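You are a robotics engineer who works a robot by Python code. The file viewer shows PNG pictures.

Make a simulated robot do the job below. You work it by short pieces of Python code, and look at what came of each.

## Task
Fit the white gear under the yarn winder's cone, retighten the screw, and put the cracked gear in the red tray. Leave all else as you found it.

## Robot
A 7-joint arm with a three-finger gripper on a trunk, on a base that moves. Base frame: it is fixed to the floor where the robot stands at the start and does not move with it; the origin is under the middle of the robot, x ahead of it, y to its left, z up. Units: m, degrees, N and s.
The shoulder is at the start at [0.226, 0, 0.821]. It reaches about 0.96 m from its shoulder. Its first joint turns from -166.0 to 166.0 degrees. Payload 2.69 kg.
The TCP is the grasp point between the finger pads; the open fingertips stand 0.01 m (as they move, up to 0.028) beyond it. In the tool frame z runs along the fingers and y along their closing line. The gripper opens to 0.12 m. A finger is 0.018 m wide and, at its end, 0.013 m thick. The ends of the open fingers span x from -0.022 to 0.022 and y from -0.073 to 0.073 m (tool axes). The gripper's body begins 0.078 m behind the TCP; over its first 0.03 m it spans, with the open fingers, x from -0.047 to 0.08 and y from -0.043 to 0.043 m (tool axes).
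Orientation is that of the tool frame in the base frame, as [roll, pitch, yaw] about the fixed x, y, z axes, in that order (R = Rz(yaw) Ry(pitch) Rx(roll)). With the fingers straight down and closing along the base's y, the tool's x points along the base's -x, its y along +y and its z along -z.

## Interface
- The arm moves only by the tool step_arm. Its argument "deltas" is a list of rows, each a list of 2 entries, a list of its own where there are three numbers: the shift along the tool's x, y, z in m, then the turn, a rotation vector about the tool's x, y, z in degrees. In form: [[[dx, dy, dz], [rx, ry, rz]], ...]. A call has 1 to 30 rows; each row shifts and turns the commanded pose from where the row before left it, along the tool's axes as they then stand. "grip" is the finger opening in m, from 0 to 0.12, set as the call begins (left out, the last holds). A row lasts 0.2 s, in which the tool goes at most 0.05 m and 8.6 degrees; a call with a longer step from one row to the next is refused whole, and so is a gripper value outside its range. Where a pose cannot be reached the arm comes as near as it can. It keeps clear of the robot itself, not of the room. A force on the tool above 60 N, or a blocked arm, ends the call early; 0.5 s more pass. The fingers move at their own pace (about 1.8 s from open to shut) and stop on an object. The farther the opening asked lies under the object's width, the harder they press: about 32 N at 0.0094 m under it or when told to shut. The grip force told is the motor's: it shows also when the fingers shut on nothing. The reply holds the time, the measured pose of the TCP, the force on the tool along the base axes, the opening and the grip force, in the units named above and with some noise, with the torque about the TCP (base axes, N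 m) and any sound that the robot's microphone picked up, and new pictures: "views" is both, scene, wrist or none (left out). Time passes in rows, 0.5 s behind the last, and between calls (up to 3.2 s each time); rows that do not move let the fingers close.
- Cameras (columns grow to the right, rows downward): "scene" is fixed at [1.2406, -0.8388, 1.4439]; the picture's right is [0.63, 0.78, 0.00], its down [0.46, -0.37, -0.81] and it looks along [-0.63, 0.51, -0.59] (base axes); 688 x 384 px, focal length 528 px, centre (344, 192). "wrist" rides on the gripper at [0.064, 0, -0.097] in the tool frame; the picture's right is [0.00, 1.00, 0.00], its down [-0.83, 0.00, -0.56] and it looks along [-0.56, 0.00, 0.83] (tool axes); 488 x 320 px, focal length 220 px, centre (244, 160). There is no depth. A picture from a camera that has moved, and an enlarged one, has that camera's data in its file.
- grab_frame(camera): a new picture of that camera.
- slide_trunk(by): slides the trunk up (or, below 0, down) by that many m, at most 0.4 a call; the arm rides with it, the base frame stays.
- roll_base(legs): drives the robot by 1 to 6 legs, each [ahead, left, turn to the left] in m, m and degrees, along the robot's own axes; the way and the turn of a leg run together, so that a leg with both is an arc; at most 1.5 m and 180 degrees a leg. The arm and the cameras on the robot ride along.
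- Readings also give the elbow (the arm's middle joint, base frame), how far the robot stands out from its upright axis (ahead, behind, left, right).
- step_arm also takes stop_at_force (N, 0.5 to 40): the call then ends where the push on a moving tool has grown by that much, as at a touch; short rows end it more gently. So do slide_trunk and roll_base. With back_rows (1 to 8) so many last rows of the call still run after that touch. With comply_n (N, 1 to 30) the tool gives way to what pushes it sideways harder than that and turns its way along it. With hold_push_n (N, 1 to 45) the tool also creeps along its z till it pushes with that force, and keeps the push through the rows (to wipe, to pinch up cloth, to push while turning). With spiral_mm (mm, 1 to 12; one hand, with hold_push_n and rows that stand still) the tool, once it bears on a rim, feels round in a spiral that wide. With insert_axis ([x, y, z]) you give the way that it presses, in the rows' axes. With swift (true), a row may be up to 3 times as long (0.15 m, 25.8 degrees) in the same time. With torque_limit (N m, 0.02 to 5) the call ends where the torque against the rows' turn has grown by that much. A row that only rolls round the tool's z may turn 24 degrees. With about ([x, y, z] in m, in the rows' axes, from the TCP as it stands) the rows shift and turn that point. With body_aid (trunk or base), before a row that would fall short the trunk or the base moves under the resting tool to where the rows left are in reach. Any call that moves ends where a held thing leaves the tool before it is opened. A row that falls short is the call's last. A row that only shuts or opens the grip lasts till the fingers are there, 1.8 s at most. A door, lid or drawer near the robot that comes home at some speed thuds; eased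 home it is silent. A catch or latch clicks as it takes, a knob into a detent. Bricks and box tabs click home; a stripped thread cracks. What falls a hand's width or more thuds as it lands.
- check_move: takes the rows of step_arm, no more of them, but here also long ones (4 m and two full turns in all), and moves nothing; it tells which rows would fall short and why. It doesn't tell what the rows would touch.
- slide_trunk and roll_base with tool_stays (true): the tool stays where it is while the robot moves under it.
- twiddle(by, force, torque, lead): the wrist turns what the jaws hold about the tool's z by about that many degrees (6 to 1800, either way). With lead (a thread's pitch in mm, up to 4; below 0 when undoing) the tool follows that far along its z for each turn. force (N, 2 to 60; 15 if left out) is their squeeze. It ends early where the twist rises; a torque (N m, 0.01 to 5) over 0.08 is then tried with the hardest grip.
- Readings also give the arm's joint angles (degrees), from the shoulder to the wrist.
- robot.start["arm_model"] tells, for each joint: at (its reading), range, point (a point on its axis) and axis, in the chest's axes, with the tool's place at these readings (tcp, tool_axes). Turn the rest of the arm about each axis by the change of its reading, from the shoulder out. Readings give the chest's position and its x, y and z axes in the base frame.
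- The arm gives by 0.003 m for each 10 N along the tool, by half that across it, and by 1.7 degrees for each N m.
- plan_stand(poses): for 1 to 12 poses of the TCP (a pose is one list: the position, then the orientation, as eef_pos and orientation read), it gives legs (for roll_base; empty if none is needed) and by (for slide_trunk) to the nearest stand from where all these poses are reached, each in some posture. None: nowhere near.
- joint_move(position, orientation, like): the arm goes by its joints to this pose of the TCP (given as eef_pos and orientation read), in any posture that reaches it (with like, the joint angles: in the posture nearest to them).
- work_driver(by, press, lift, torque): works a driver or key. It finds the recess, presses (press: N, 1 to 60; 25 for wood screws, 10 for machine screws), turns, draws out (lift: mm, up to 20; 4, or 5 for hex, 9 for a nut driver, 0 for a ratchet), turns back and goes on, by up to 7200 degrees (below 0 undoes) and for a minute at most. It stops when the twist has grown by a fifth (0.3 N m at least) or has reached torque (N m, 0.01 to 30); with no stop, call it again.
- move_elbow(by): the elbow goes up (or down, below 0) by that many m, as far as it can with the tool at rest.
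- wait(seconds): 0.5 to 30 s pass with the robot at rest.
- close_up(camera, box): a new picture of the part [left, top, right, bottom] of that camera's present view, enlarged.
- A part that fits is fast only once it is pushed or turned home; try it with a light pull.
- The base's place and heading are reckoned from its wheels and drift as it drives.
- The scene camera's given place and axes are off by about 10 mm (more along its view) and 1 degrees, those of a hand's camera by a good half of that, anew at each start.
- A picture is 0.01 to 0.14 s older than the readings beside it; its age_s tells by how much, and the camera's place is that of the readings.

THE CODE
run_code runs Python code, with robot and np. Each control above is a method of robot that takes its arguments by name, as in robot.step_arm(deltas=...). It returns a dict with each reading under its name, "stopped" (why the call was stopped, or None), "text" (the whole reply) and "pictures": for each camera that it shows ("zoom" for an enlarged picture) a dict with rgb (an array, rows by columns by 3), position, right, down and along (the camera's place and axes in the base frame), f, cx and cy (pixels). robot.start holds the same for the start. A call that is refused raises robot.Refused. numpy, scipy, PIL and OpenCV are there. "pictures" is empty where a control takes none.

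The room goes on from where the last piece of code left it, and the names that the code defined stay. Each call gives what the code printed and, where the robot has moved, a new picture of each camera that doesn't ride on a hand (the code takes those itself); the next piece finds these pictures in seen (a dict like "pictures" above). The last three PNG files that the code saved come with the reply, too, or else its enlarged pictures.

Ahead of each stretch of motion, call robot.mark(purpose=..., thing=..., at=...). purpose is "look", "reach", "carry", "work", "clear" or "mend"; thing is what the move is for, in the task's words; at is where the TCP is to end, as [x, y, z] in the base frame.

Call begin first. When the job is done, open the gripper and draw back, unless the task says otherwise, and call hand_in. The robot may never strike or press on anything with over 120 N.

Request:
begin()

```text
The code runs in /workdir/runs/start0.
t: 0.0
eef_pos: [0.3422, -0.4602, 0.9564]
orientation: [179.9, 0.0, 180.0]
wrist_force: [0.8, -0.3, -0.5]
ft_torque: [-0.02, 0.02, 0.0]
gripper_width: 0.12
grasp_force: 0.1
joint angles: [28.1, 122.0, 67.5, 78.3, 60.0, 115.2, 60.3]
elbow: [0.4766, -0.171, 1.0224]
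trunk travel left (down, up): [-0.398, 0.215]
robot x, y, heading: [0.0013, -0.0018, -0.2]
stands out: [0.546, 0.306, 0.306, 0.542]
chest position: [0.1263, 0.0001, 0.8204]
chest axes: [[1.0, 0.0, 0.0], [0.0, 1.0, 0.0], [0.0, 0.0, 1.0]]
at 0 s; pictures: scene
```

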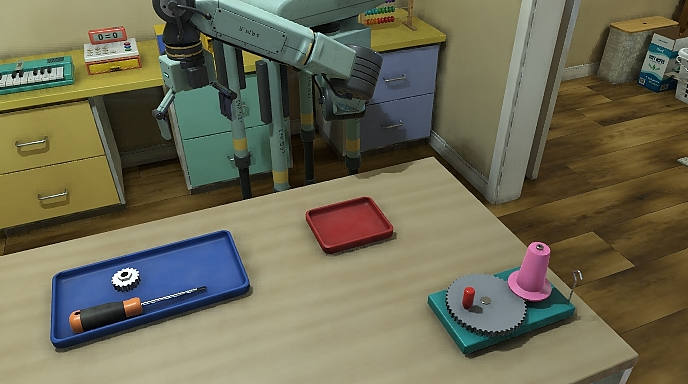

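```python
print(robot.start.keys())
print(robot.start['arm_model'])
from PIL import Image
def cu(cam, box, name):
    r = robot.close_up(camera=cam, box=box)
    p = r['pictures']['zoom']
    Image.fromarray(p['rgb']).save(name)
    print(name, p['rgb'].shape, {k:v for k,v in p.items() if k!='rgb'})
    return p
z1=cu('scene',[420,225,600,365],'a.png')
z2=cu('scene',[45,225,260,355],'b.png')
z3=cu('scene',[500,230,580,310],'c.png')
```

```text
dict_keys(['stopped', 'text', 't', 'eef_pos', 'orientation', 'wrist_force', 'ft_torque', 'gripper_width', 'grasp_force', 'joint angles', 'elbow', 'trunk travel left (down, up)', 'robot x, y, heading', 'stands out', 'chest position', 'chest axes', 'pictures', 'arm_model'])
{'at': [28.11, 121.97, 67.5, 78.28, 59.98, 115.16, 60.25], 'range': [[-164.0, 164.0], [-66.0, 124.0], [-147.0, 147.0], [2.0, 147.0], [-164.0, 164.0], [-115.0, 115.0], [-172.0, 172.0]], 'point': [[0.1, 0.0, 0.1], [0.1, 0.0, 0.0], [0.1808, -0.0432, 0.0572], [0.3477, -0.1693, 0.2021], [0.3262, -0.2684, 0.267], [0.2162, -0.4607, 0.3712], [0.2162, -0.4607, 0.3012]], 'axis': [[0.0, 0.0, -1.0], [-0.4712, -0.882, 0.0], [0.7482, -0.3997, 0.5295], [0.2511, -0.5681, -0.7837], [-0.4493, -0.7856, 0.4255], [0.868, -0.4966, -0.0003], [-0.0004, -0.0001, -1.0]], 'slides': [False, False, False, False, False, False, False], 'tcp': [0.2161, -0.4608, 0.1358], 'tool_axes': [[-1.0, 0.0005, 0.0004], [0.0005, 1.0, -0.0001], [-0.0004, -0.0001, -1.0]]}
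a.png (384, 688, 3) {'position': array([ 1.2406, -0.8388,  1.4439]), 'right': array([0.6308, 0.776 , 0.    ]), 'down': array([ 0.4564, -0.371 , -0.8087]), 'along': array([-0.6275,  0.5101, -0.5882]), 'f': 1446.9, 'cx': -111.3, 'cy': -90.5, 'age_s': 0.052}
b.png (384, 688, 3) {'position': array([ 1.2406, -0.8388,  1.4439]), 'right': array([0.6308, 0.776 , 0.    ]), 'down': array([ 0.4564, -0.371 , -0.8087]), 'along': array([-0.6275,  0.5101, -0.5882]), 'f': 1558.2, 'cx': 909.7, 'cy': -97.5, 'age_s': 0.052}
c.png (384, 688, 3) {'position': array([ 1.2406, -0.8388,  1.4439]), 'right': array([0.6308, 0.776 , 0.    ]), 'down': array([ 0.4564, -0.371 , -0.8087]), 'along': array([-0.6275,  0.5101, -0.5882]), 'f': 2532.1, 'cx': -596.8, 'cy': -182.4, 'age_s': 0.052}
at 0 s; pictures: a.png, b.png, c.png
```

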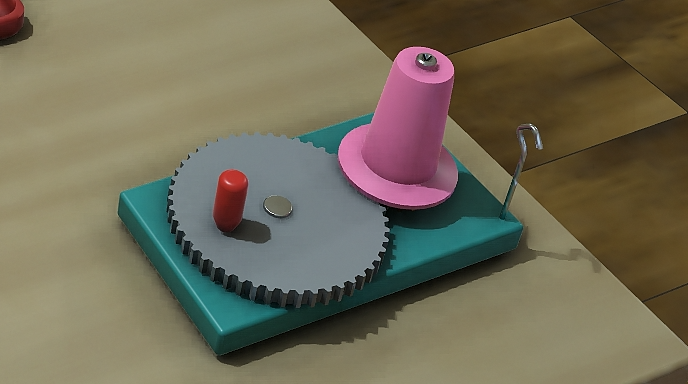

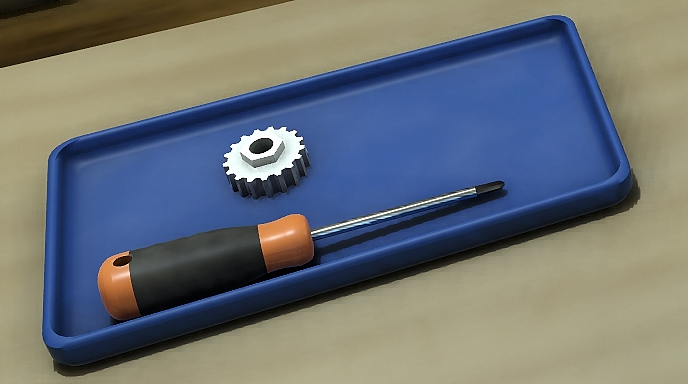

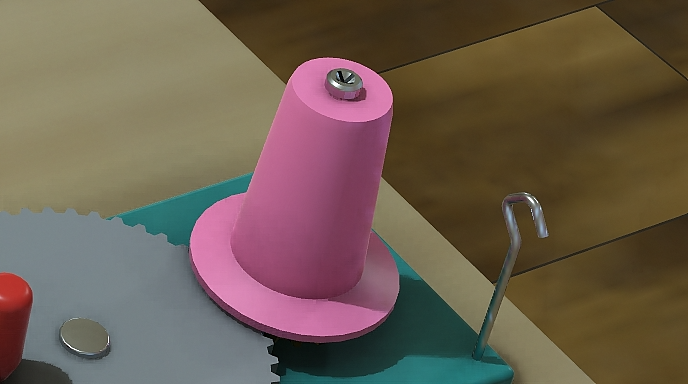

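```python
r=robot.grab_frame(camera='wrist')
w0=r['pictures']['wrist']
print({k:v for k,v in w0.items() if k!='rgb'})
Image.fromarray(w0['rgb']).resize((976,640),Image.LANCZOS).save('a.png')
s0=robot.grab_frame(camera='scene')['pictures']['scene']
Image.fromarray(s0['rgb']).resize((1376,768),Image.LANCZOS).save('b.png')
print(r['text'])
print([m for m in dir(robot) if not m.startswith('_')])
```

```text
{'position': array([ 0.2772, -0.4597,  1.0543]), 'right': array([-5.7e-03,  1.0e+00,  5.0e-04]), 'down': array([0.8315, 0.0045, 0.5556]), 'along': array([ 0.5556,  0.0036, -0.8315]), 'f': 220.5, 'cx': 244.0, 'cy': 160.0, 'age_s': 0.028}
taken
['Refused', 'start']
at 0 s; pictures: a.png, b.png
```

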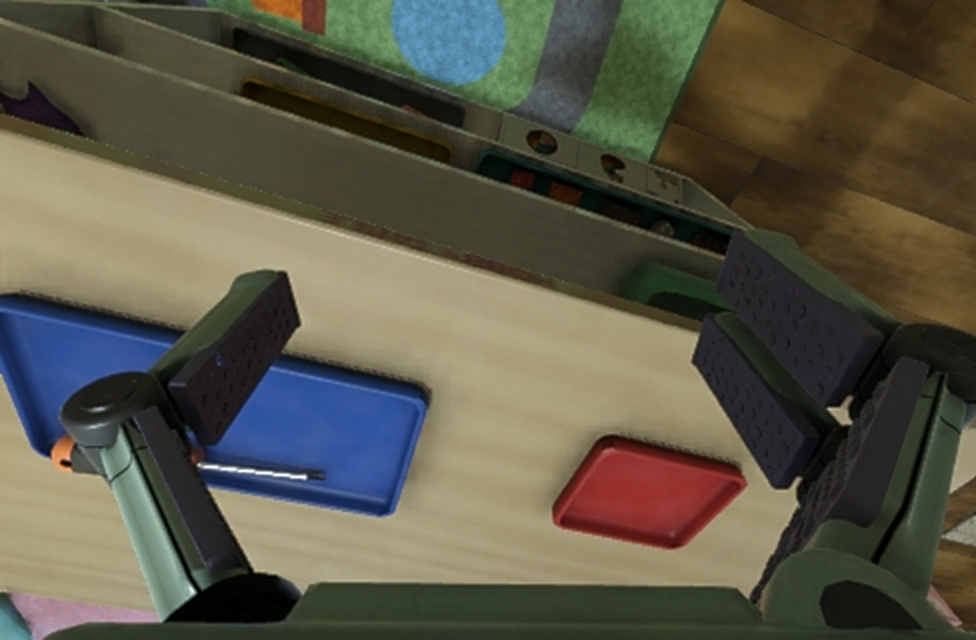

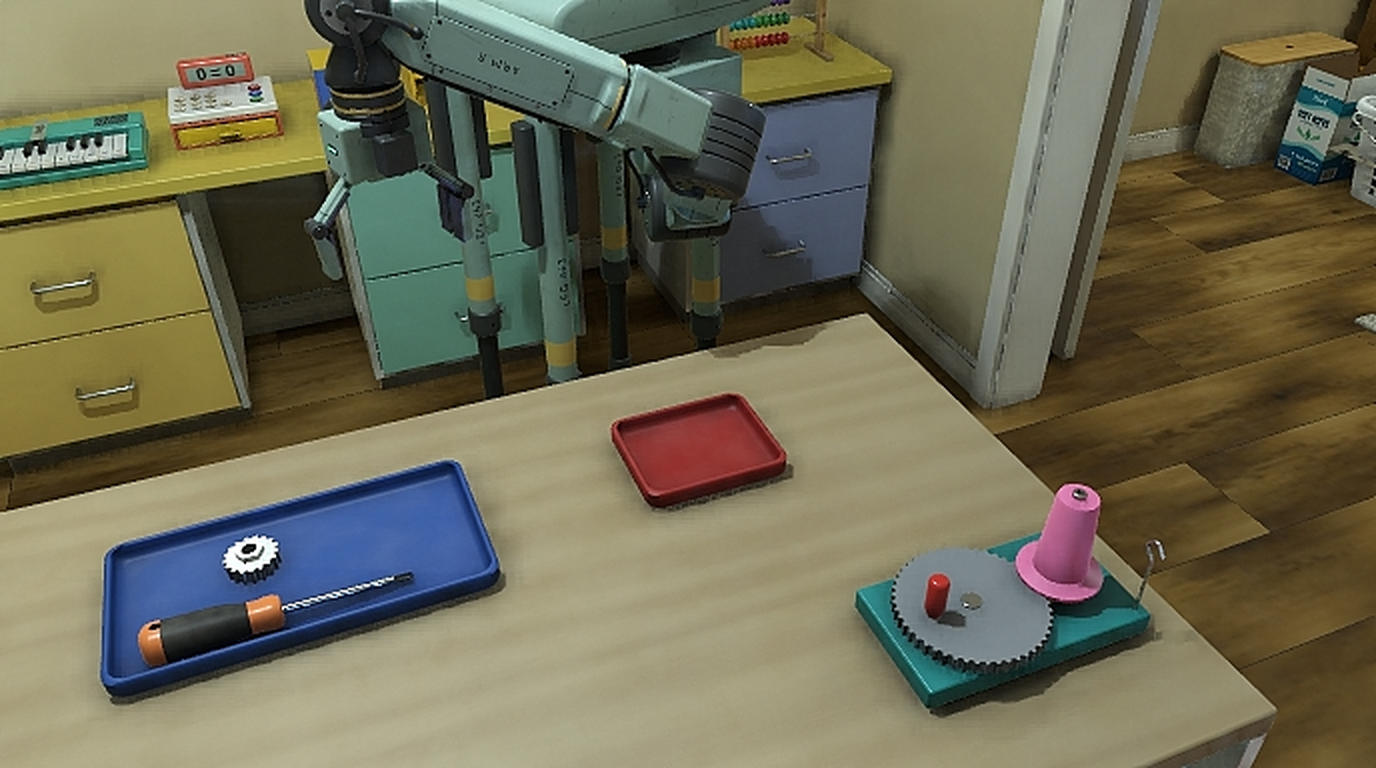

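```python
from scipy.spatial.transform import Rotation as Rot
import cv2
np.set_printoptions(precision=4, suppress=True)
def ray(p,u,v):
    d=np.array(p['along'])+(u-p['cx'])/p['f']*np.array(p['right'])+(v-p['cy'])/p['f']*np.array(p['down'])
    return np.array(p['position'],float), d/np.linalg.norm(d)
def onz(p,u,v,z):
    o,d=ray(p,u,v); return o+d*(z-o[2])/d[2]
def proj(p,X):
    X=np.array(X,float)-p['position']; z=X@p['along']
    return np.array([p['cx']+p['f']*(X@p['right'])/z, p['cy']+p['f']*(X@p['down'])/z]).T
def tri(*obs):
    A=np.zeros((3,3));b=np.zeros(3);rs=[]
    for p,u,v in obs:
        o,d=ray(p,u,v);M=np.eye(3)-np.outer(d,d);A+=M;b+=M@o;rs.append((o,M))
    X=np.linalg.solve(A,b)
    return X,[round(float(np.linalg.norm(M@(X-o))),4) for o,M in rs]
wa=cu('wrist',[265,205,385,285],'a.png')
wb=cu('wrist',[90,170,230,270],'b.png')
sa=cu('scene',[295,190,405,260],'c.png')
```

```text
a.png (320, 488, 3) {'position': array([ 0.2772, -0.4597,  1.0543]), 'right': array([-0.0057,  1.    ,  0.0005]), 'down': array([0.8315, 0.0045, 0.5556]), 'along': array([ 0.5556,  0.0036, -0.8315]), 'f': 882.2, 'cx': -80.0, 'cy': -180.0, 'age_s': 0.028}
b.png (320, 488, 3) {'position': array([ 0.2772, -0.4597,  1.0543]), 'right': array([-0.0057,  1.    ,  0.0005]), 'down': array([0.8315, 0.0045, 0.5556]), 'along': array([ 0.5556,  0.0036, -0.8315]), 'f': 705.8, 'cx': 512.8, 'cy': -32.0, 'age_s': 0.028}
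c.png (384, 688, 3) {'position': array([ 1.2406, -0.8388,  1.4439]), 'right': array([0.6308, 0.776 , 0.    ]), 'down': array([ 0.4564, -0.371 , -0.8087]), 'along': array([-0.6275,  0.5101, -0.5882]), 'f': 2893.8, 'cx': 311.1, 'cy': 11.0, 'age_s': 0.052}
at 0 s; pictures: a.png, b.png, c.png
```

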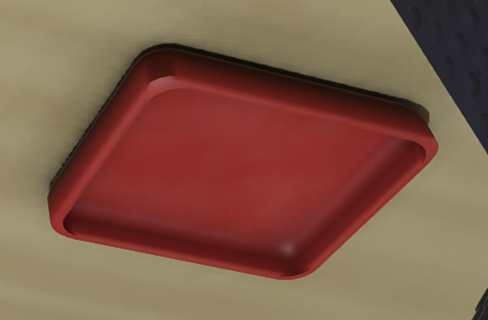

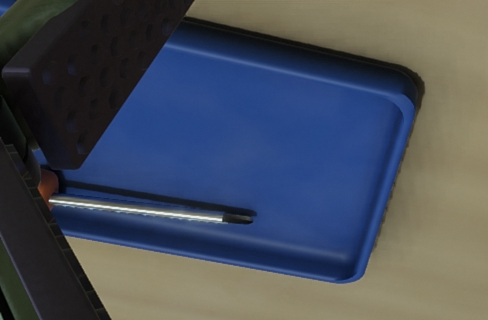

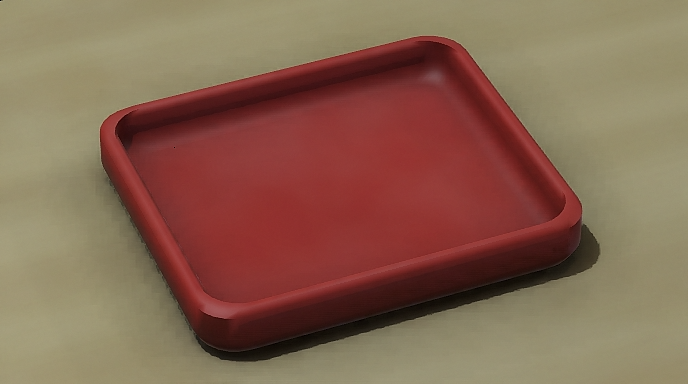

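```python
print('tip',tri((wb,253,219),(z2,503,184)))
print('tip black start',tri((wb,223,217),(z2,475,190)))
print('shaft start',tri((wb,52,200),(z2,312,235)))
print('blue corner near robot',tri((wb,411,100),(z2,565,19)))
print('blue corner far',tri((wb,357,279),(z2,627,180)))
print('red A',tri((wa,157,82),(sa,110,117)))
print('red B',tri((wa,432,145),(sa,445,40)))
print('red C',tri((wa,297,277),(sa,573,215)))
print('red D',tri((wa,58,229),(sa,213,308)))
```

```text
tip (array([ 0.62  , -0.6171,  0.7972]), [0.0108, 0.0108])
tip black start (array([ 0.6163, -0.6326,  0.799 ]), [0.0103, 0.0103])
shaft start (array([ 0.5977, -0.7196,  0.804 ]), [0.0089, 0.0089])
blue corner near robot (array([ 0.5183, -0.5194,  0.8027]), [0.0123, 0.0123])
blue corner far (array([ 0.6654, -0.5621,  0.8039]), [0.0117, 0.0117])
red A (array([ 0.5638, -0.3709,  0.8094]), [0.011, 0.011])
red B (array([ 0.6016, -0.2469,  0.8099]), [0.0114, 0.0114])
red C (array([ 0.706 , -0.2795,  0.8101]), [0.0113, 0.0113])
red D (array([ 0.6678, -0.4028,  0.8092]), [0.0123, 0.0123])
at 0 s; pictures: none, as the robot has not moved
```

```python
for n,(u,v) in dict(c1=(433,157),e1=(0,257),c2=(638,357),wbA=(428,305),wbB=(466,356),wbC=(575,317)).items():
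    print(n,onz(s0,u,v,0.79))
for n,(u,v) in dict(e1=(0,65),e2=(340,165),e3=(200,123)).items():
    print('wrist',n,onz(w0,u,v,0.79))
for (u,v) in [(105,3),(330,81),(345,88),(375,113)]:
    print('floor',onz(w0,u,v,0.0))
for z in (0.82,0.83,0.84): print('flange centre',onz(z3,295,263,z), np.linalg.norm(onz(z3,190,250,z)-onz(z3,400,280,z)))
for z in (0.89,0.90,0.91,0.92,0.93): print('cone top',onz(z3,342,90,z),np.linalg.norm(onz(z3,292,82,z)-onz(z3,393,98,z)),np.linalg.norm(onz(z3,326,81,z)-onz(z3,363,86,z)))
print('big gear',onz(z1,278,207,0.825),'crank',onz(z1,228,222,0.825))
print('white',onz(z2,263,152,0.81),np.linalg.norm(onz(z2,222,160,0.81)-onz(z2,306,148,0.81)))
print('butt',onz(z2,100,291,0.81),'front',onz(z2,312,236,0.81))
g=cu('scene',[100,255,156,300],'a.png')
h=cu('scene',[520,232,560,262],'b.png')
k=cu('scene',[130,10,260,150],'c.png')
```

```text
c1 [ 0.5661 -0.0245  0.79  ]
e1 [ 0.3065 -0.8784  0.79  ]
c2 [ 1.1371 -0.1963  0.79  ]
wbA [ 0.8719 -0.3629  0.79  ]
wbB [ 0.976  -0.3916  0.79  ]
wbC [ 1.0367 -0.1998  0.79  ]
wrist e1 [ 0.3274 -0.7323  0.79  ]
wrist e2 [ 0.4619 -0.318   0.79  ]
wrist e3 [ 0.3964 -0.5159  0.79  ]
floor [ 0.249  -1.0008  0.    ]
floor [ 0.5386 -0.0586  0.    ]
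floor [0.5702 0.0194 0.    ]
floor [0.6935 0.2028 0.    ]
flange centre [ 0.963  -0.2254  0.82  ] 0.0682576426303462
flange centre [ 0.9674 -0.2352  0.83  ] 0.06716359482412179
flange centre [ 0.9719 -0.2451  0.84  ] 0.0660695470178973
cone top [ 0.958  -0.2171  0.89  ] 0.03137427778220071 0.011553963082486777
cone top [ 0.9631 -0.2283  0.9   ] 0.030807852835780778 0.01134537014003361
cone top [ 0.9682 -0.2395  0.91  ] 0.030241427889360753 0.011136777197580305
cone top [ 0.9733 -0.2507  0.92  ] 0.029675002942940818 0.010928184255126896
cone top [ 0.9784 -0.262   0.93  ] 0.02910857799652104 0.010719591312673834
big gear [ 0.9421 -0.3117  0.825 ] crank [ 0.9315 -0.3423  0.825 ]
white [ 0.5197 -0.7252  0.81  ] 0.045376568259878736
butt [ 0.5652 -0.8273  0.81  ] front [ 0.598 -0.728  0.81 ]
a.png (384, 688, 3) {'position': array([ 1.2406, -0.8388,  1.4439]), 'right': array([0.6308, 0.776 , 0.    ]), 'down': array([ 0.4564, -0.371 , -0.8087]), 'along': array([-0.6275,  0.5101, -0.5882]), 'f': 4501.5, 'cx': 2187.2, 'cy': -537.6, 'age_s': 0.052}
b.png (384, 688, 3) {'position': array([ 1.2406, -0.8388,  1.4439]), 'right': array([0.6308, 0.776 , 0.    ]), 'down': array([ 0.4564, -0.371 , -0.8087]), 'along': array([-0.6275,  0.5101, -0.5882]), 'f': 6752.2, 'cx': -2164.8, 'cy': -512.0, 'age_s': 0.052}
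c.png (384, 688, 3) {'position': array([ 1.2406, -0.8388,  1.4439]), 'right': array([0.6308, 0.776 , 0.    ]), 'down': array([ 0.4564, -0.371 , -0.8087]), 'along': array([-0.6275,  0.5101, -0.5882]), 'f': 1446.9, 'cx': 752.7, 'cy': 499.2, 'age_s': 0.052}
at 0 s; pictures: a.png, b.png, c.png
```

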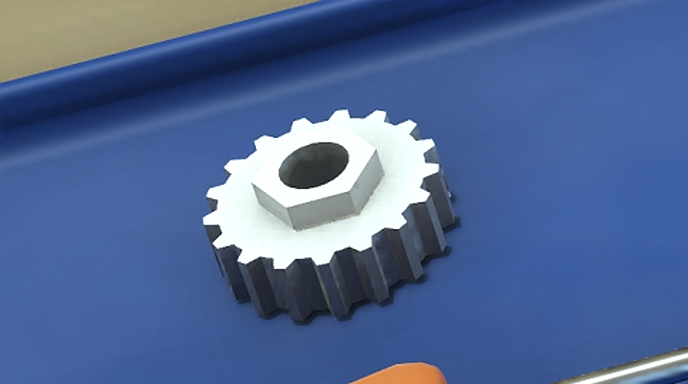

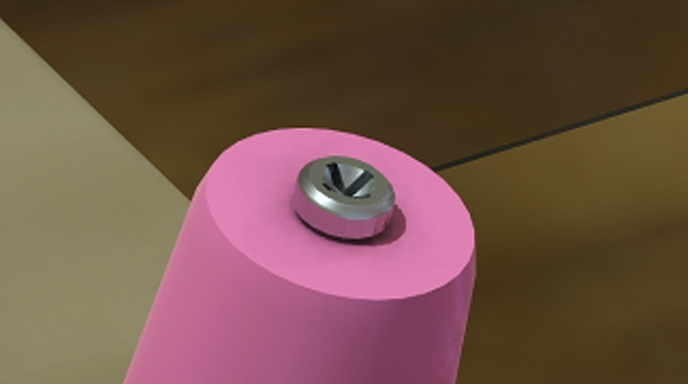

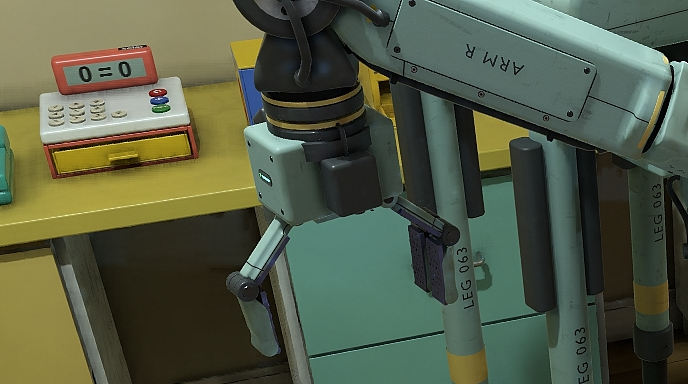

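```python
AM=robot.start['arm_model']
Q0=np.array(AM['at']);PT=np.array(AM['point']);AX=np.array(AM['axis']);AX/=np.linalg.norm(AX,axis=1)[:,None]
RNG=np.array(AM['range'])
def fk(q):
    R=np.eye(3);t=np.zeros(3);pts=[];axs=[]
    for i in range(7):
        pts.append(R@PT[i]+t);axs.append(R@AX[i])
        Ri=Rot.from_rotvec(AX[i]*np.radians(q[i]-Q0[i])).as_matrix()
        t=t+R@(PT[i]-Ri@PT[i]);R=R@Ri
    return R@np.array(AM['tcp'])+t, R@np.array(AM['tool_axes']).T, np.array(pts),np.array(axs)
print(fk(np.zeros(7)))
def Rz(a): return Rot.from_euler('z',a,degrees=True).as_matrix()
def Ry(a): return Rot.from_euler('y',a,degrees=True).as_matrix()
def Rx(a): return Rot.from_euler('x',a,degrees=True).as_matrix()
RD=np.diag([-1.,1,-1])
def down(yaw,tilt=0): return Rz(yaw)@RD@Ry(-tilt)   # tilt leans the fingers toward heading 'yaw'
def eul(R): return Rot.from_matrix(R).as_euler('xyz',degrees=True).round(2).tolist()
print(down(0,80))
poses=[[0.582,-0.778,0.82]+eul(down(74,10)),[0.52,-0.725,0.82]+eul(down(-17)),[0.968,-0.238,0.85]+eul(down(0)),[0.968,-0.238,1.02]+eul(down(0)),
       [0.635,-0.325,0.83]+eul(down(0)),[0.968,-0.238,1.08]+eul(down(60,80)),[0.968,-0.238,1.08]+eul(down(-60,80))]
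print(robot.plan_stand(poses=poses))
print(robot.check_move(deltas=[[[-0.1,0,0],[0,0,0]],[[-0.1,0,0],[0,-60,0]]]))
```

```text
(array([ 0.1   , -0.0002, -0.9554]), array([[-1.    ,  0.    ,  0.0001],
       [ 0.    ,  1.    , -0.    ],
       [-0.0001, -0.    , -1.    ]]), array([[ 0.1   ,  0.    ,  0.1   ],
       [ 0.1   ,  0.    ,  0.    ],
       [ 0.1   , -0.    , -0.108 ],
       [ 0.1353, -0.    , -0.36  ],
       [ 0.1001, -0.0001, -0.4751],
       [ 0.1   , -0.    , -0.72  ],
       [ 0.1001, -0.0001, -0.79  ]]), array([[ 0.    ,  0.    , -1.    ],
       [-0.0001, -1.    ,  0.    ],
       [ 0.0001,  0.    , -1.    ],
       [ 0.    , -1.    ,  0.    ],
       [ 0.    , -0.    , -1.    ],
       [ 0.    , -1.    ,  0.    ],
       [ 0.0001, -0.    , -1.    ]]))
[[-0.1736  0.      0.9848]
 [ 0.      1.      0.    ]
 [-0.9848  0.     -0.1736]]
{'stopped': None, 'text': 'legs: [[0.15, -0.225, 0.0]]\nby: 0.2', 'legs': [[0.15, -0.225, 0.0]], 'by': 0.2, 'pictures': {}}
{'stopped': None, 'text': 'would fall short: row 2 (row 2: joint 2, 6 at its end (1 is at the shoulder); short by 0.085 m and 52.0 degrees; another posture of the arm reaches the last pose; with body_aid the robot looks for a place from which the rows are in reach)', 'would fall short': 'row 2 (row 2: joint 2, 6 at its end (1 is at the shoulder); short by 0.085 m and 52.0 degrees; another posture of the arm reaches the last pose; with body_aid the robot looks for a place from which the rows are in reach)', 'pictures': {}}
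at 0 s; pictures: scene
```

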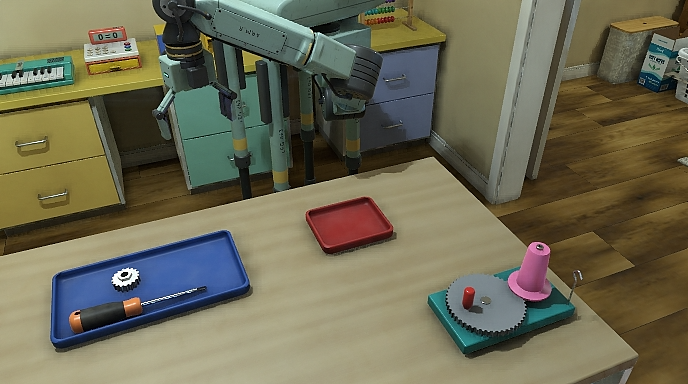

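```python
def jac(q):
    p,R,pts,axs=fk(q)
    return p,R,pts,np.vstack([np.cross(axs,p-pts).T,axs.T])
MID=RNG.mean(1);HALF=(RNG[:,1]-RNG[:,0])/2
def ik(q,p,R,it=30,k=0.02):
    q=q.copy()
    for i in range(it):
        pc,Rc,pts,J=jac(q)
        e=np.r_[p-pc,0.3*Rot.from_matrix(R@Rc.T).as_rotvec()];J=J.copy();J[3:]*=0.3
        Jp=J.T@np.linalg.inv(J@J.T+1e-5*np.eye(6))
        u=(q-MID)/HALF
        g=-k*u**5 if i<it-5 else 0*u
        dq=Jp@e+(np.eye(7)-Jp@J)@g
        q=np.clip(q+np.degrees(np.clip(dq,-0.2,0.2)),RNG[:,0],RNG[:,1])
    pc,Rc,pts,J=jac(q)
    return q,np.linalg.norm(p-pc),np.degrees(np.linalg.norm(Rot.from_matrix(R@Rc.T).as_rotvec())),pts[3]
from scipy.spatial.transform import Slerp
def simpath(q,chest,head,wps,verbose=True):
    Rc=Rz(head);p,R,_,_=fk(q);p=Rc@p+chest;R=Rc@R
    for name,p1,R1 in wps:
        p1=np.array(p1,float);rv=Rot.from_matrix(R1@R.T).as_rotvec()
        n=int(max(np.linalg.norm(p1-p)/0.04,np.degrees(np.linalg.norm(rv))/7,1))+1;me=0;ma=0;mdq=0
        for i in range(1,n+1):
            pi=p+(p1-p)*i/n;Ri=Rot.from_rotvec(rv*i/n).as_matrix()@R
            qn,e,a,el=ik(q,Rc.T@(pi-chest),Rc.T@Ri,it=15);mdq=max(mdq,abs(qn-q).max());q=qn;me=max(me,e);ma=max(ma,a)
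        p,R=p1,R1
        if verbose: print(name,q.round(0),'err %.3f %.1f dq %.0f'%(me,ma,mdq),'elbow',(Rc@el+chest).round(2))
    return q
N=np.array([0.957,-0.291,0]);T=np.array([0.291,0.957,0])
for (n,t,head) in [(0.17,-0.16,-17)]:
    b=n*N+t*T;chest=b+Rz(head)@np.array([0.126,0,1.02]);print(b,chest)
    wps=[('pre',[0.582,-0.778,0.95],down(74,8)),('grasp',[0.582,-0.778,0.82],down(74,8)),('lift',[0.582,-0.778,0.92],down(74,8)),
     ('mid',[0.8,-0.5,1.10],down(70,60)),('over',[0.968,-0.238,1.1],down(70,82))]
    wps+=[('y%d'%y,[0.968,-0.238,1.085],down(y,82)) for y in (90,60,40,20,0,-20,-40,-60,-80)]
    simpath(Q0,chest,head,wps)
```

```text
[ 0.1161 -0.2026  0.    ] [ 0.2366 -0.2394  1.02  ]
pre [ 10. 110.  91.  75.  71. 102.   4.] err 0.000 0.0 dq 4 elbow [ 0.62 -0.45  1.14]
grasp [  9. 101.  98.  81.  78.  92.   0.] err 0.000 0.0 dq 3 elbow [ 0.64 -0.45  1.08]
lift [  9. 108.  92.  77.  73. 100.   2.] err 0.000 0.0 dq 3 elbow [ 0.62 -0.45  1.13]
mid [ -4. 124. 120.  78.  78. 115.  46.] err 0.127 12.4 dq 7 elbow [ 0.63 -0.37  1.21]
over [-34. 124. 117.  80. 123. 115.  68.] err 0.122 12.4 dq 6 elbow [ 0.64 -0.21  1.21]
y90 [-15. 121. 145.  54. 103. 115.  69.] err 0.010 2.3 dq 10 elbow [ 0.65 -0.3   1.18]
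y60 [-41. 124. 112.  91. 128. 110.  67.] err 0.011 0.9 dq 9 elbow [ 0.62 -0.17  1.21]
y40 [-57. 123. 100. 108. 139.  97.  71.] err 0.000 0.0 dq 6 elbow [ 0.59 -0.1   1.21]
y20 [-72. 118.  91. 118. 150.  78.  78.] err 0.000 0.0 dq 7 elbow [ 0.54 -0.03  1.19]
y0 [-84. 108.  84. 121. 155.  54.  90.] err 0.000 0.0 dq 9 elbow [0.5  0.03 1.13]
y-20 [-92. 104.  83. 116. 145.  23. 108.] err 0.000 0.0 dq 11 elbow [0.46 0.06 1.11]
y-40 [-91. 119.  99. 103. 132. -17. 114.] err 0.000 0.0 dq 14 elbow [0.45 0.03 1.19]
y-60 [-81. 120. 110.  85. 145. -48. 103.] err 0.000 0.0 dq 11 elbow [0.5  0.   1.19]
y-80 [-68. 114. 115.  61. 153. -77.  97.] err 0.000 0.0 dq 10 elbow [ 0.57 -0.03  1.15]
at 0 s; pictures: none, as the robot has not moved
```

```python
for i in range(5):
    r=robot.grab_frame(camera='wrist');p=r['pictures']['wrist'];print(p['position'],p['right'],p['down'],p['along'],p['f'])
print(r.keys())
fa=cu('wrist',[20,120,170,240],'a.png')
fb=cu('wrist',[325,105,488,255],'b.png')
fc=cu('scene',[145,70,245,145],'c.png')
```

```text
[ 0.2772 -0.4597  1.0543] [-0.0057  1.      0.0005] [0.8315 0.0045 0.5556] [ 0.5556  0.0036 -0.8315] 220.5
[ 0.2772 -0.4597  1.0543] [-0.0057  1.      0.0005] [0.8315 0.0045 0.5556] [ 0.5556  0.0036 -0.8315] 220.5
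[ 0.2772 -0.4597  1.0543] [-0.0057  1.      0.0005] [0.8315 0.0045 0.5556] [ 0.5556  0.0036 -0.8315] 220.5
[ 0.2772 -0.4597  1.0543] [-0.0057  1.      0.0005] [0.8315 0.0045 0.5556] [ 0.5556  0.0036 -0.8315] 220.5
[ 0.2772 -0.4597  1.0543] [-0.0057  1.      0.0005] [0.8315 0.0045 0.5556] [ 0.5556  0.0036 -0.8315] 220.5
dict_keys(['stopped', 'text', 'taken', 'pictures'])
a.png (320, 488, 3) {'position': array([ 0.2772, -0.4597,  1.0543]), 'right': array([-0.0057,  1.    ,  0.0005]), 'down': array([0.8315, 0.0045, 0.5556]), 'along': array([ 0.5556,  0.0036, -0.8315]), 'f': 588.1, 'cx': 641.3, 'cy': 106.7, 'age_s': 0.028}
b.png (320, 488, 3) {'position': array([ 0.2772, -0.4597,  1.0543]), 'right': array([-0.0057,  1.    ,  0.0005]), 'down': array([0.8315, 0.0045, 0.5556]), 'along': array([ 0.5556,  0.0036, -0.8315]), 'f': 470.5, 'cx': -32.5, 'cy': 117.3, 'age_s': 0.028}
c.png (384, 688, 3) {'position': array([ 1.2406, -0.8388,  1.4439]), 'right': array([0.6308, 0.776 , 0.    ]), 'down': array([ 0.4564, -0.371 , -0.8087]), 'along': array([-0.6275,  0.5101, -0.5882]), 'f': 2700.9, 'cx': 1106.9, 'cy': 624.6, 'age_s': 0.052}
at 0 s; pictures: a.png, b.png, c.png
```

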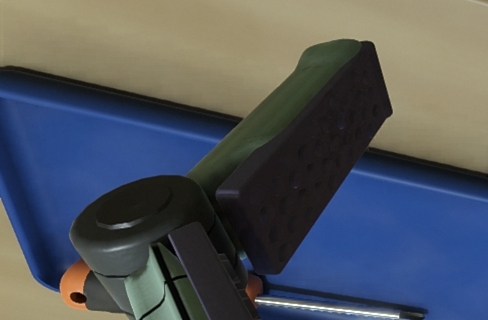

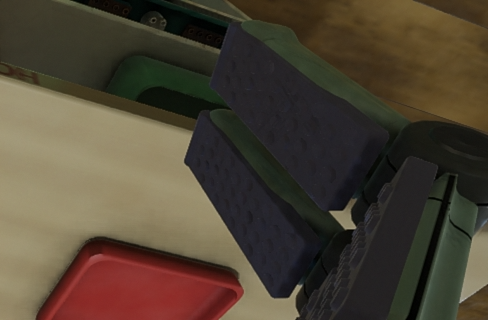

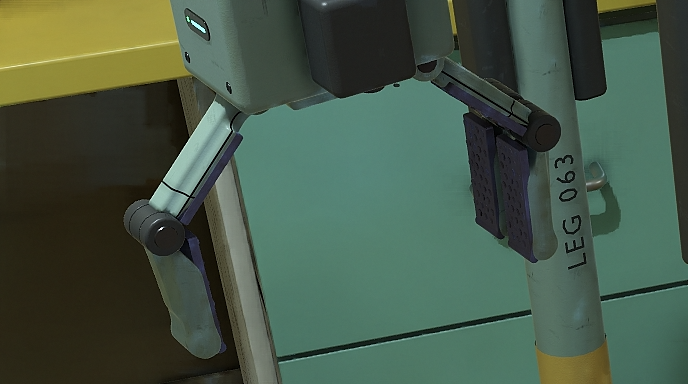

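```python
p0,R0,_,_=fk(Q0);p0=p0+np.array(robot.start['chest position'])
print(p0,R0.T@(w0['position']-p0))
for pic,X,uv in [(fa,[.009,-.06,.01],(372,42)),(fa,[-.009,-.06,.01],(392,112)),(fb,[.022,.06,.01],(229,22)),(fb,[.004,.06,.01],(210,88)),(fb,[-.004,.06,.01],(200,112)),(fb,[-.022,.06,.01],(185,162)),
   (fc,[-.009,-.06,.01],(225,350)),(fc,[-.022,.06,.01],(531,263))]:
    print(X,proj(pic,p0+R0@np.array(X)).round(1),uv)
robot.mark(purpose='reach',thing='screwdriver',at=[0.582,-0.778,0.82])
r=robot.slide_trunk(by=0.2);print(r['text'])
r=robot.roll_base(legs=[[0.143,-0.184,-17]]);print(r['text'])
last=r
w1=robot.grab_frame(camera='wrist')['pictures']['wrist']
Image.fromarray(w1['rgb']).resize((976,640),Image.LANCZOS).save('a.png')
```

```text
[ 0.3424 -0.4607  0.9562] [ 0.0652  0.001  -0.0981]
[0.009, -0.06, 0.01] [342.7  40.4] (372, 42)
[-0.009, -0.06, 0.01] [365.  112.7] (392, 112)
[0.022, 0.06, 0.01] [209.6  19. ] (229, 22)
[0.004, 0.06, 0.01] [189.6  83.6] (210, 88)
[-0.004, 0.06, 0.01] [181.8 109.1] (200, 112)
[-0.022, 0.06, 0.01] [165.9 160.5] (185, 162)
[-0.009, -0.06, 0.01] [269.5 301. ] (225, 350)
[-0.022, 0.06, 0.01] [567.9 219.4] (531, 263)
t: 3.1
eef_pos: [0.3423, -0.4608, 1.1556]
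orientation: [179.9, 0.0, 180.0]
wrist_force: [-0.3, -1.0, -0.2]
ft_torque: [-0.02, 0.02, 0.01]
gripper_width: 0.12
grasp_force: 0.0
joint angles: [28.0, 121.8, 67.5, 78.6, 60.1, 115.0, 60.1]
elbow: [0.474, -0.1701, 1.2215]
trunk travel left (down, up): [-0.598, 0.015]
robot x, y, heading: [0.0013, -0.0018, -0.2]
stands out: [0.547, 0.306, 0.306, 0.542]
chest position: [0.1248, -0.0006, 1.0205]
chest axes: [[1.0, 0.0, 0.0], [0.0, 1.0, 0.0], [0.0, 0.0, 1.0]]
t: 5.3
eef_pos: [0.3106, -0.74, 1.1568]
orientation: [-179.9, -0.1, 163.3]
wrist_force: [0.3, 0.3, 0.2]
ft_torque: [0.0, -0.03, 0.01]
gripper_width: 0.12
grasp_force: 0.0
joint angles: [28.1, 121.9, 67.5, 78.4, 60.0, 115.1, 60.2]
elbow: [0.5188, -0.4973, 1.2229]
trunk travel left (down, up): [-0.598, 0.015]
robot x, y, heading: [0.1115, -0.201, -16.6]
stands out: [0.546, 0.306, 0.306, 0.542]
chest position: [0.2343, -0.2366, 1.0215]
chest axes: [[0.9582, -0.2859, 0.0002], [0.2859, 0.9582, -0.0003], [-0.0001, 0.0004, 1.0]]
at 5 s; pictures: scene, a.png
```

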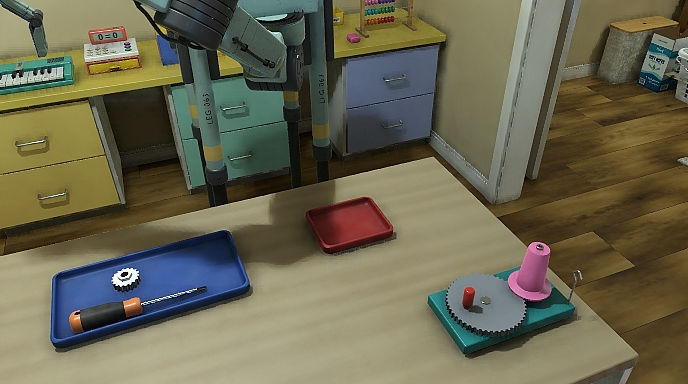

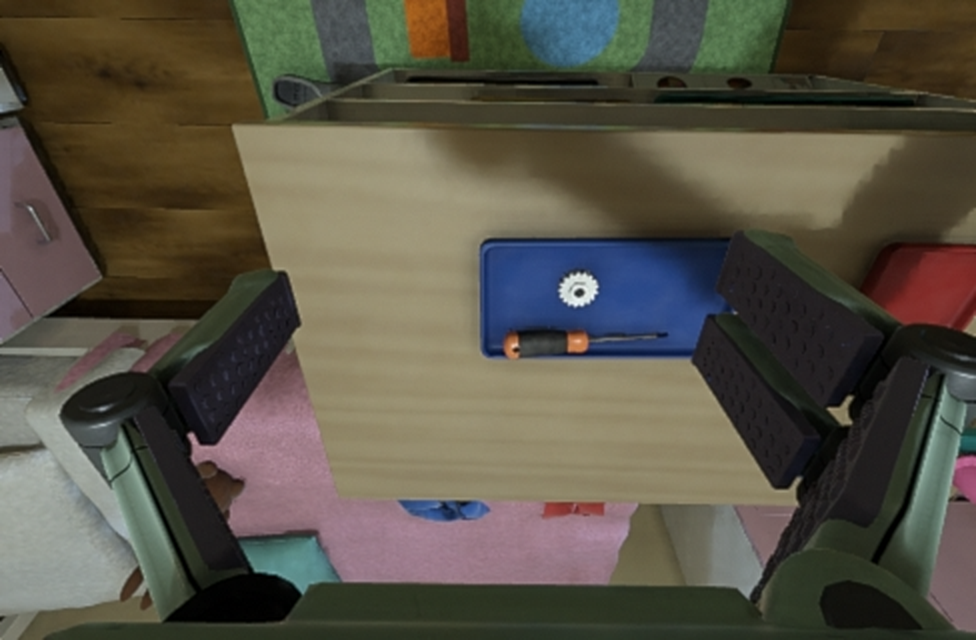

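```python
def cam_R(p): 
    M=np.array([p['right'],p['down'],p['along']]).T;U,S,Vt=np.linalg.svd(M);return U@Vt
def mosaic(cam,k,box=None):
    W,H=(488,320) if cam=='wrist' else (688,384)
    tw,th=W/k,H/k
    if box is None: box=[0,0,W,H]
    nx=int(np.ceil((box[2]-box[0])/tw-1e-6));ny=int(np.ceil((box[3]-box[1])/th-1e-6))
    x0=min(max(0,int(box[0])),W-nx*tw);y0=min(max(0,int(box[1])),H-ny*th)
    out=np.zeros((ny*H,nx*W,3),np.uint8);first=None
    for j in range(ny):
        for i in range(nx):
            p=robot.close_up(camera=cam,box=[x0+i*tw,y0+j*th,x0+(i+1)*tw,y0+(j+1)*th])['pictures']['zoom']
            if first is None: first=dict(p)
            if abs(p['cx']+i*W-first['cx'])>0.3 or abs(p['cy']+j*H-first['cy'])>0.3: print('tile off',i,j,p['cx']+i*W-first['cx'],p['cy']+j*H-first['cy'])
            out[j*H:(j+1)*H,i*W:(i+1)*W]=p['rgb']
    first['rgb']=out;first['cam']=cam
    return first
LOG=[]
def rpose(r): return np.array(r['eef_pos']),Rot.from_euler('xyz',r['orientation'],degrees=True).as_matrix()
def note_pose(r):
    w=robot.grab_frame(camera='wrist')['pictures']['wrist'];p,R=rpose(r)
    LOG.append((R.T@(w['position']-p),R.T@cam_R(w)));return w
p,R=rpose(robot.start);LOG.append((R.T@(w0['position']-p),R.T@cam_R(w0)))
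note_pose(last)
def mount(): return np.mean([l[0] for l in LOG],0),Rot.from_matrix([l[1] for l in LOG]).mean().as_matrix()
def tool_of(w):
    t,M=mount();R=cam_R(w)@M.T;return w['position']-R@t,R
def pose(): return tool_of(robot.grab_frame(camera='wrist')['pictures']['wrist'])
def rows_from(poses,p,R):
    rows=[]
    for p1,R1 in poses:
        rows.append([(R.T@(p1-p)).round(6).tolist(),Rot.from_matrix(R.T@R1).as_rotvec(degrees=True).round(4).tolist()]);p,R=p1,R1
    return rows
def interp(wps,p,R,v=0.04,w=7.5):
    out=[]
    for wp in wps:
        p1=np.array(wp[0],float);R1=R if wp[1] is None else wp[1];vv=wp[2] if len(wp)>2 else v
        rv=Rot.from_matrix(R1@R.T).as_rotvec()
        n=max(1,int(np.ceil(max(np.linalg.norm(p1-p)/vv,np.degrees(np.linalg.norm(rv))/w))))
        out+=[(p+(p1-p)*i/n,Rot.from_rotvec(rv*i/n).as_matrix()@R) for i in range(1,n+1)];p,R=p1,R1
    return out
def brief(r):
    extra={k:v for k,v in r.items() if k not in ('text','pictures','eef_pos','orientation','wrist_force','ft_torque','gripper_width','grasp_force','joint angles','elbow','trunk travel left (down, up)','robot x, y, heading','stands out','chest position','chest axes')}
    print('pos',r['eef_pos'],r['orientation'],'F',r['wrist_force'],'T',r['ft_torque'],'w',r['gripper_width'],'gf',r['grasp_force'],'\n   q',r['joint angles'],'elb',r['elbow'],'chz',r['chest position'][2],extra)
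def go(wps,v=0.04,w=7.5,check=True,**kw):
    global last
    p,R=pose();rows=rows_from(interp(wps,p,R,v,w),p,R)
    if check and len(rows)<=30:
        c=robot.check_move(deltas=rows)
        if 'row' in str(c.get('would fall short','')): print(c['text']);raise RuntimeError('short')
    while rows:
        last=robot.step_arm(deltas=rows[:30],**kw);rows=rows[30:];brief(last);note_pose(last)
        if last['stopped']: break
    return last
def show(p,name,box=None,s=1):
    im=Image.fromarray(p['rgb'])
    if box is not None: im=im.crop(box)
    if s!=1: im=im.resize((int(im.width*s),int(im.height*s)),Image.LANCZOS)
    im.save(name)
V={}
V['s1']=mosaic('scene',4,[0,96,688,384])
V['w1']=mosaic('wrist',4)
robot.mark(purpose='reach',thing='screwdriver',at=[0.582,-0.778,0.82])
go([([0.47,-0.775,1.03],down(36,4))],grip=0.07)
V['w2']=mosaic('wrist',4)
go([([0.58,-0.79,0.92],down(72,7))])
V['w3']=mosaic('wrist',4)
show(V['w2'],'a.png',s=0.7);show(V['w3'],'b.png',s=0.7)
print([l[0] for l in LOG])
```

```text
pos [0.4688, -0.7734, 1.0309] [179.9, 3.9, -144.0] F [-0.4, 0.7, 0.2] T [0.0, -0.01, 0.02] w 0.0695 gf 0.1 
   q [13.7, 115.9, 81.4, 83.1, 66.6, 104.4, 26.6] elb [0.5896, -0.4604, 1.1816] chz 1.0223 {'stopped': None, 't': 7.4, "joints allow a turn about the tool's z of": [150.0, -200.0]}
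pos [0.5816, -0.7925, 0.9196] [-179.9, 7.3, -108.1] F [0.3, 1.1, 0.2] T [0.0, -0.03, 0.0] w 0.0695 gf 0.0 
   q [12.3, 108.6, 94.2, 73.6, 72.0, 98.5, 6.1] elb [0.6116, -0.4612, 1.1328] chz 1.0223 {'stopped': None, 't': 8.9, "joints allow a turn about the tool's z of": [160.0, -180.0]}
[array([ 0.065 ,  0.0007, -0.0979]), array([ 0.0652, -0.0009, -0.0969]), array([ 0.0642,  0.0004, -0.0975]), array([ 0.064 ,  0.0013, -0.0984])]
at 9 s; pictures: scene, a.png, b.png
```

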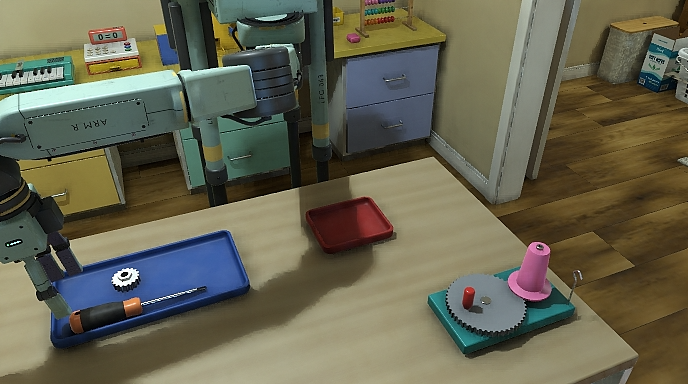

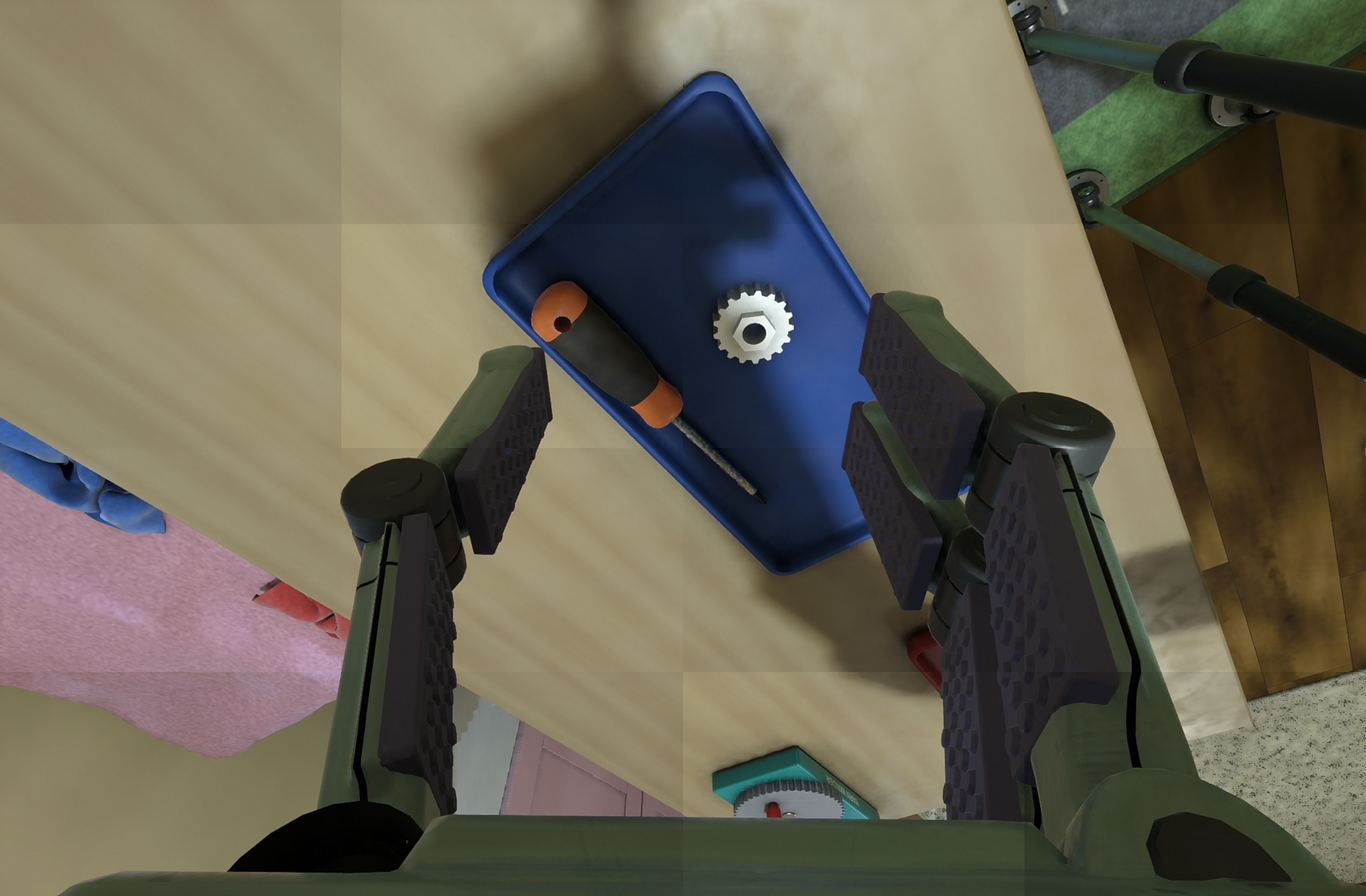

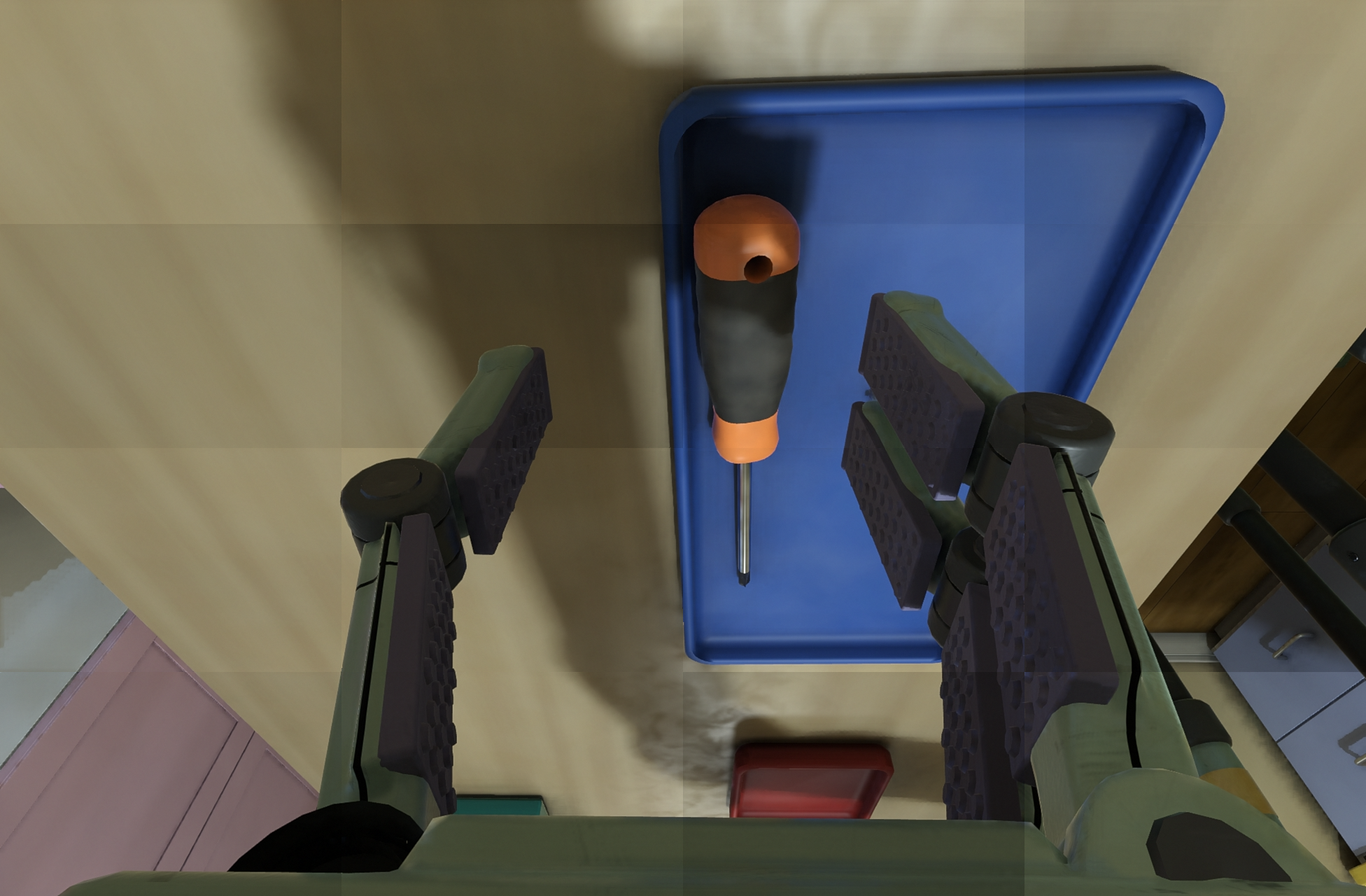

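```python
for i in range(6):
    r=robot.wait(seconds=0.5);w=note_pose(r)
    p,R,_,_=fk(np.array(r['joint angles']));C=np.array(r['chest axes']).T
    print(r['t'],r['eef_pos'],r['orientation'],w['position'],w['along'],C@p+r['chest position'],r['wrist_force'],r['ft_torque'])
print(r['text'])
print(mount(),V['w3']['position'])
def grid(p,c,half,s,step=None):
    from PIL import ImageDraw
    x0,y0=int(c[0]-half[0]),int(c[1]-half[1]);im=Image.fromarray(p['rgb']).crop((x0,y0,x0+2*half[0],y0+2*half[1])).resize((2*half[0]*s,2*half[1]*s),Image.BICUBIC)
    d=ImageDraw.Draw(im);step=step or 20
    for x in range((x0//step+1)*step,x0+2*half[0],step):
        d.line([((x-x0)*s,0),((x-x0)*s,6)],fill='yellow');d.text(((x-x0)*s+2,6),str(x),fill='yellow')
        for y in range((y0//step+1)*step,y0+2*half[1],step): d.point([((x-x0)*s+a,(y-y0)*s+b) for a,b in[(0,0),(1,0),(-1,0),(0,1),(0,-1)]],fill='red')
    for y in range((y0//step+1)*step,y0+2*half[1],step):
        d.line([(0,(y-y0)*s),(6,(y-y0)*s)],fill='yellow');d.text((8,(y-y0)*s-5),str(y),fill='yellow')
    print('crop origin',x0,y0,'scale',s)
    return im
def sheet(ims,name,cols=2):
    w=max(i.width for i in ims);h=max(i.height for i in ims);rows=-(-len(ims)//cols)
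    o=Image.new('RGB',(w*cols,h*rows))
    for k,i in enumerate(ims): o.paste(i,((k%cols)*w,(k//cols)*h))
    o.save(name)
show(V['w1'],'a.png',box=(900,400,1600,800),s=2)
show(V['s1'],'b.png',box=(150,480,1050,1050),s=1.5)
print(V['s1']['cx'],V['s1']['cy'],V['s1']['f'],V['w1']['cx'],V['w1']['cy'])
```

```text
9.4 [0.5814, -0.7931, 0.9194] [-179.5, 7.2, -108.2] [ 0.5573 -0.8631  1.0078] [ 0.2059  0.6239 -0.7539] [ 0.5817 -0.7948  0.9209] [0.8, 0.0, 0.5] [0.01, 0.0, -0.02]
9.9 [0.5814, -0.7931, 0.9195] [-179.5, 7.2, -108.2] [ 0.5572 -0.8631  1.0079] [ 0.2062  0.6237 -0.7539] [ 0.5817 -0.7948  0.9209] [-0.5, 0.3, -0.3] [0.02, 0.01, 0.03]
10.4 [0.5814, -0.7931, 0.9195] [-179.5, 7.2, -108.2] [ 0.5572 -0.8631  1.0079] [ 0.2062  0.6238 -0.7539] [ 0.5817 -0.7948  0.9209] [0.4, 0.2, 0.6] [0.03, 0.0, 0.0]
10.9 [0.5814, -0.7931, 0.9195] [-179.5, 7.2, -108.2] [ 0.5572 -0.8631  1.0079] [ 0.2062  0.6237 -0.754 ] [ 0.5817 -0.7948  0.9209] [0.2, 0.4, -0.1] [0.0, 0.01, -0.01]
11.4 [0.5814, -0.7931, 0.9195] [-179.5, 7.2, -108.2] [ 0.5572 -0.8631  1.0079] [ 0.2062  0.6238 -0.7539] [ 0.5817 -0.7948  0.9209] [-0.1, -0.4, 0.3] [-0.01, 0.02, -0.03]
11.9 [0.5814, -0.7931, 0.9195] [-179.5, 7.2, -108.2] [ 0.5572 -0.8631  1.0079] [ 0.2062  0.6238 -0.7539] [ 0.5817 -0.7948  0.9209] [-0.2, -0.3, 0.2] [0.0, 0.02, 0.04]
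t: 11.9
eef_pos: [0.5814, -0.7931, 0.9195]
orientation: [-179.5, 7.2, -108.2]
wrist_force: [-0.2, -0.3, 0.2]
mean force: [0.24, 0.19, 0.18]
ft_torque: [0.0, 0.02, 0.04]
gripper_width: 0.0695
grasp_force: 0.0
joint angles: [12.3, 108.6, 94.2, 73.7, 72.1, 98.4, 6.2]
elbow: [0.6116, -0.4612, 1.1328]
trunk travel left (down, up): [-0.598, 0.015]
robot x, y, heading: [0.1117, -0.2015, -16.6]
stands out: [0.672, 0.306, 0.306, 0.535]
chest position: [0.2362, -0.2388, 1.0223]
chest axes: [[0.9582, -0.2862, 0.0], [0.2862, 0.9582, 0.0], [0.0, 0.0, 1.0]]
(array([ 0.0633,  0.0003, -0.0973]), array([[ 0.0055, -0.8307, -0.5567],
       [ 1.    ,  0.0034,  0.0047],
       [-0.002 , -0.5567,  0.8307]])) [ 0.5566 -0.8643  1.0091]
1376.0 384.0 2110.1 976.0 640.0
at 12 s; pictures: scene, a.png, b.png
```

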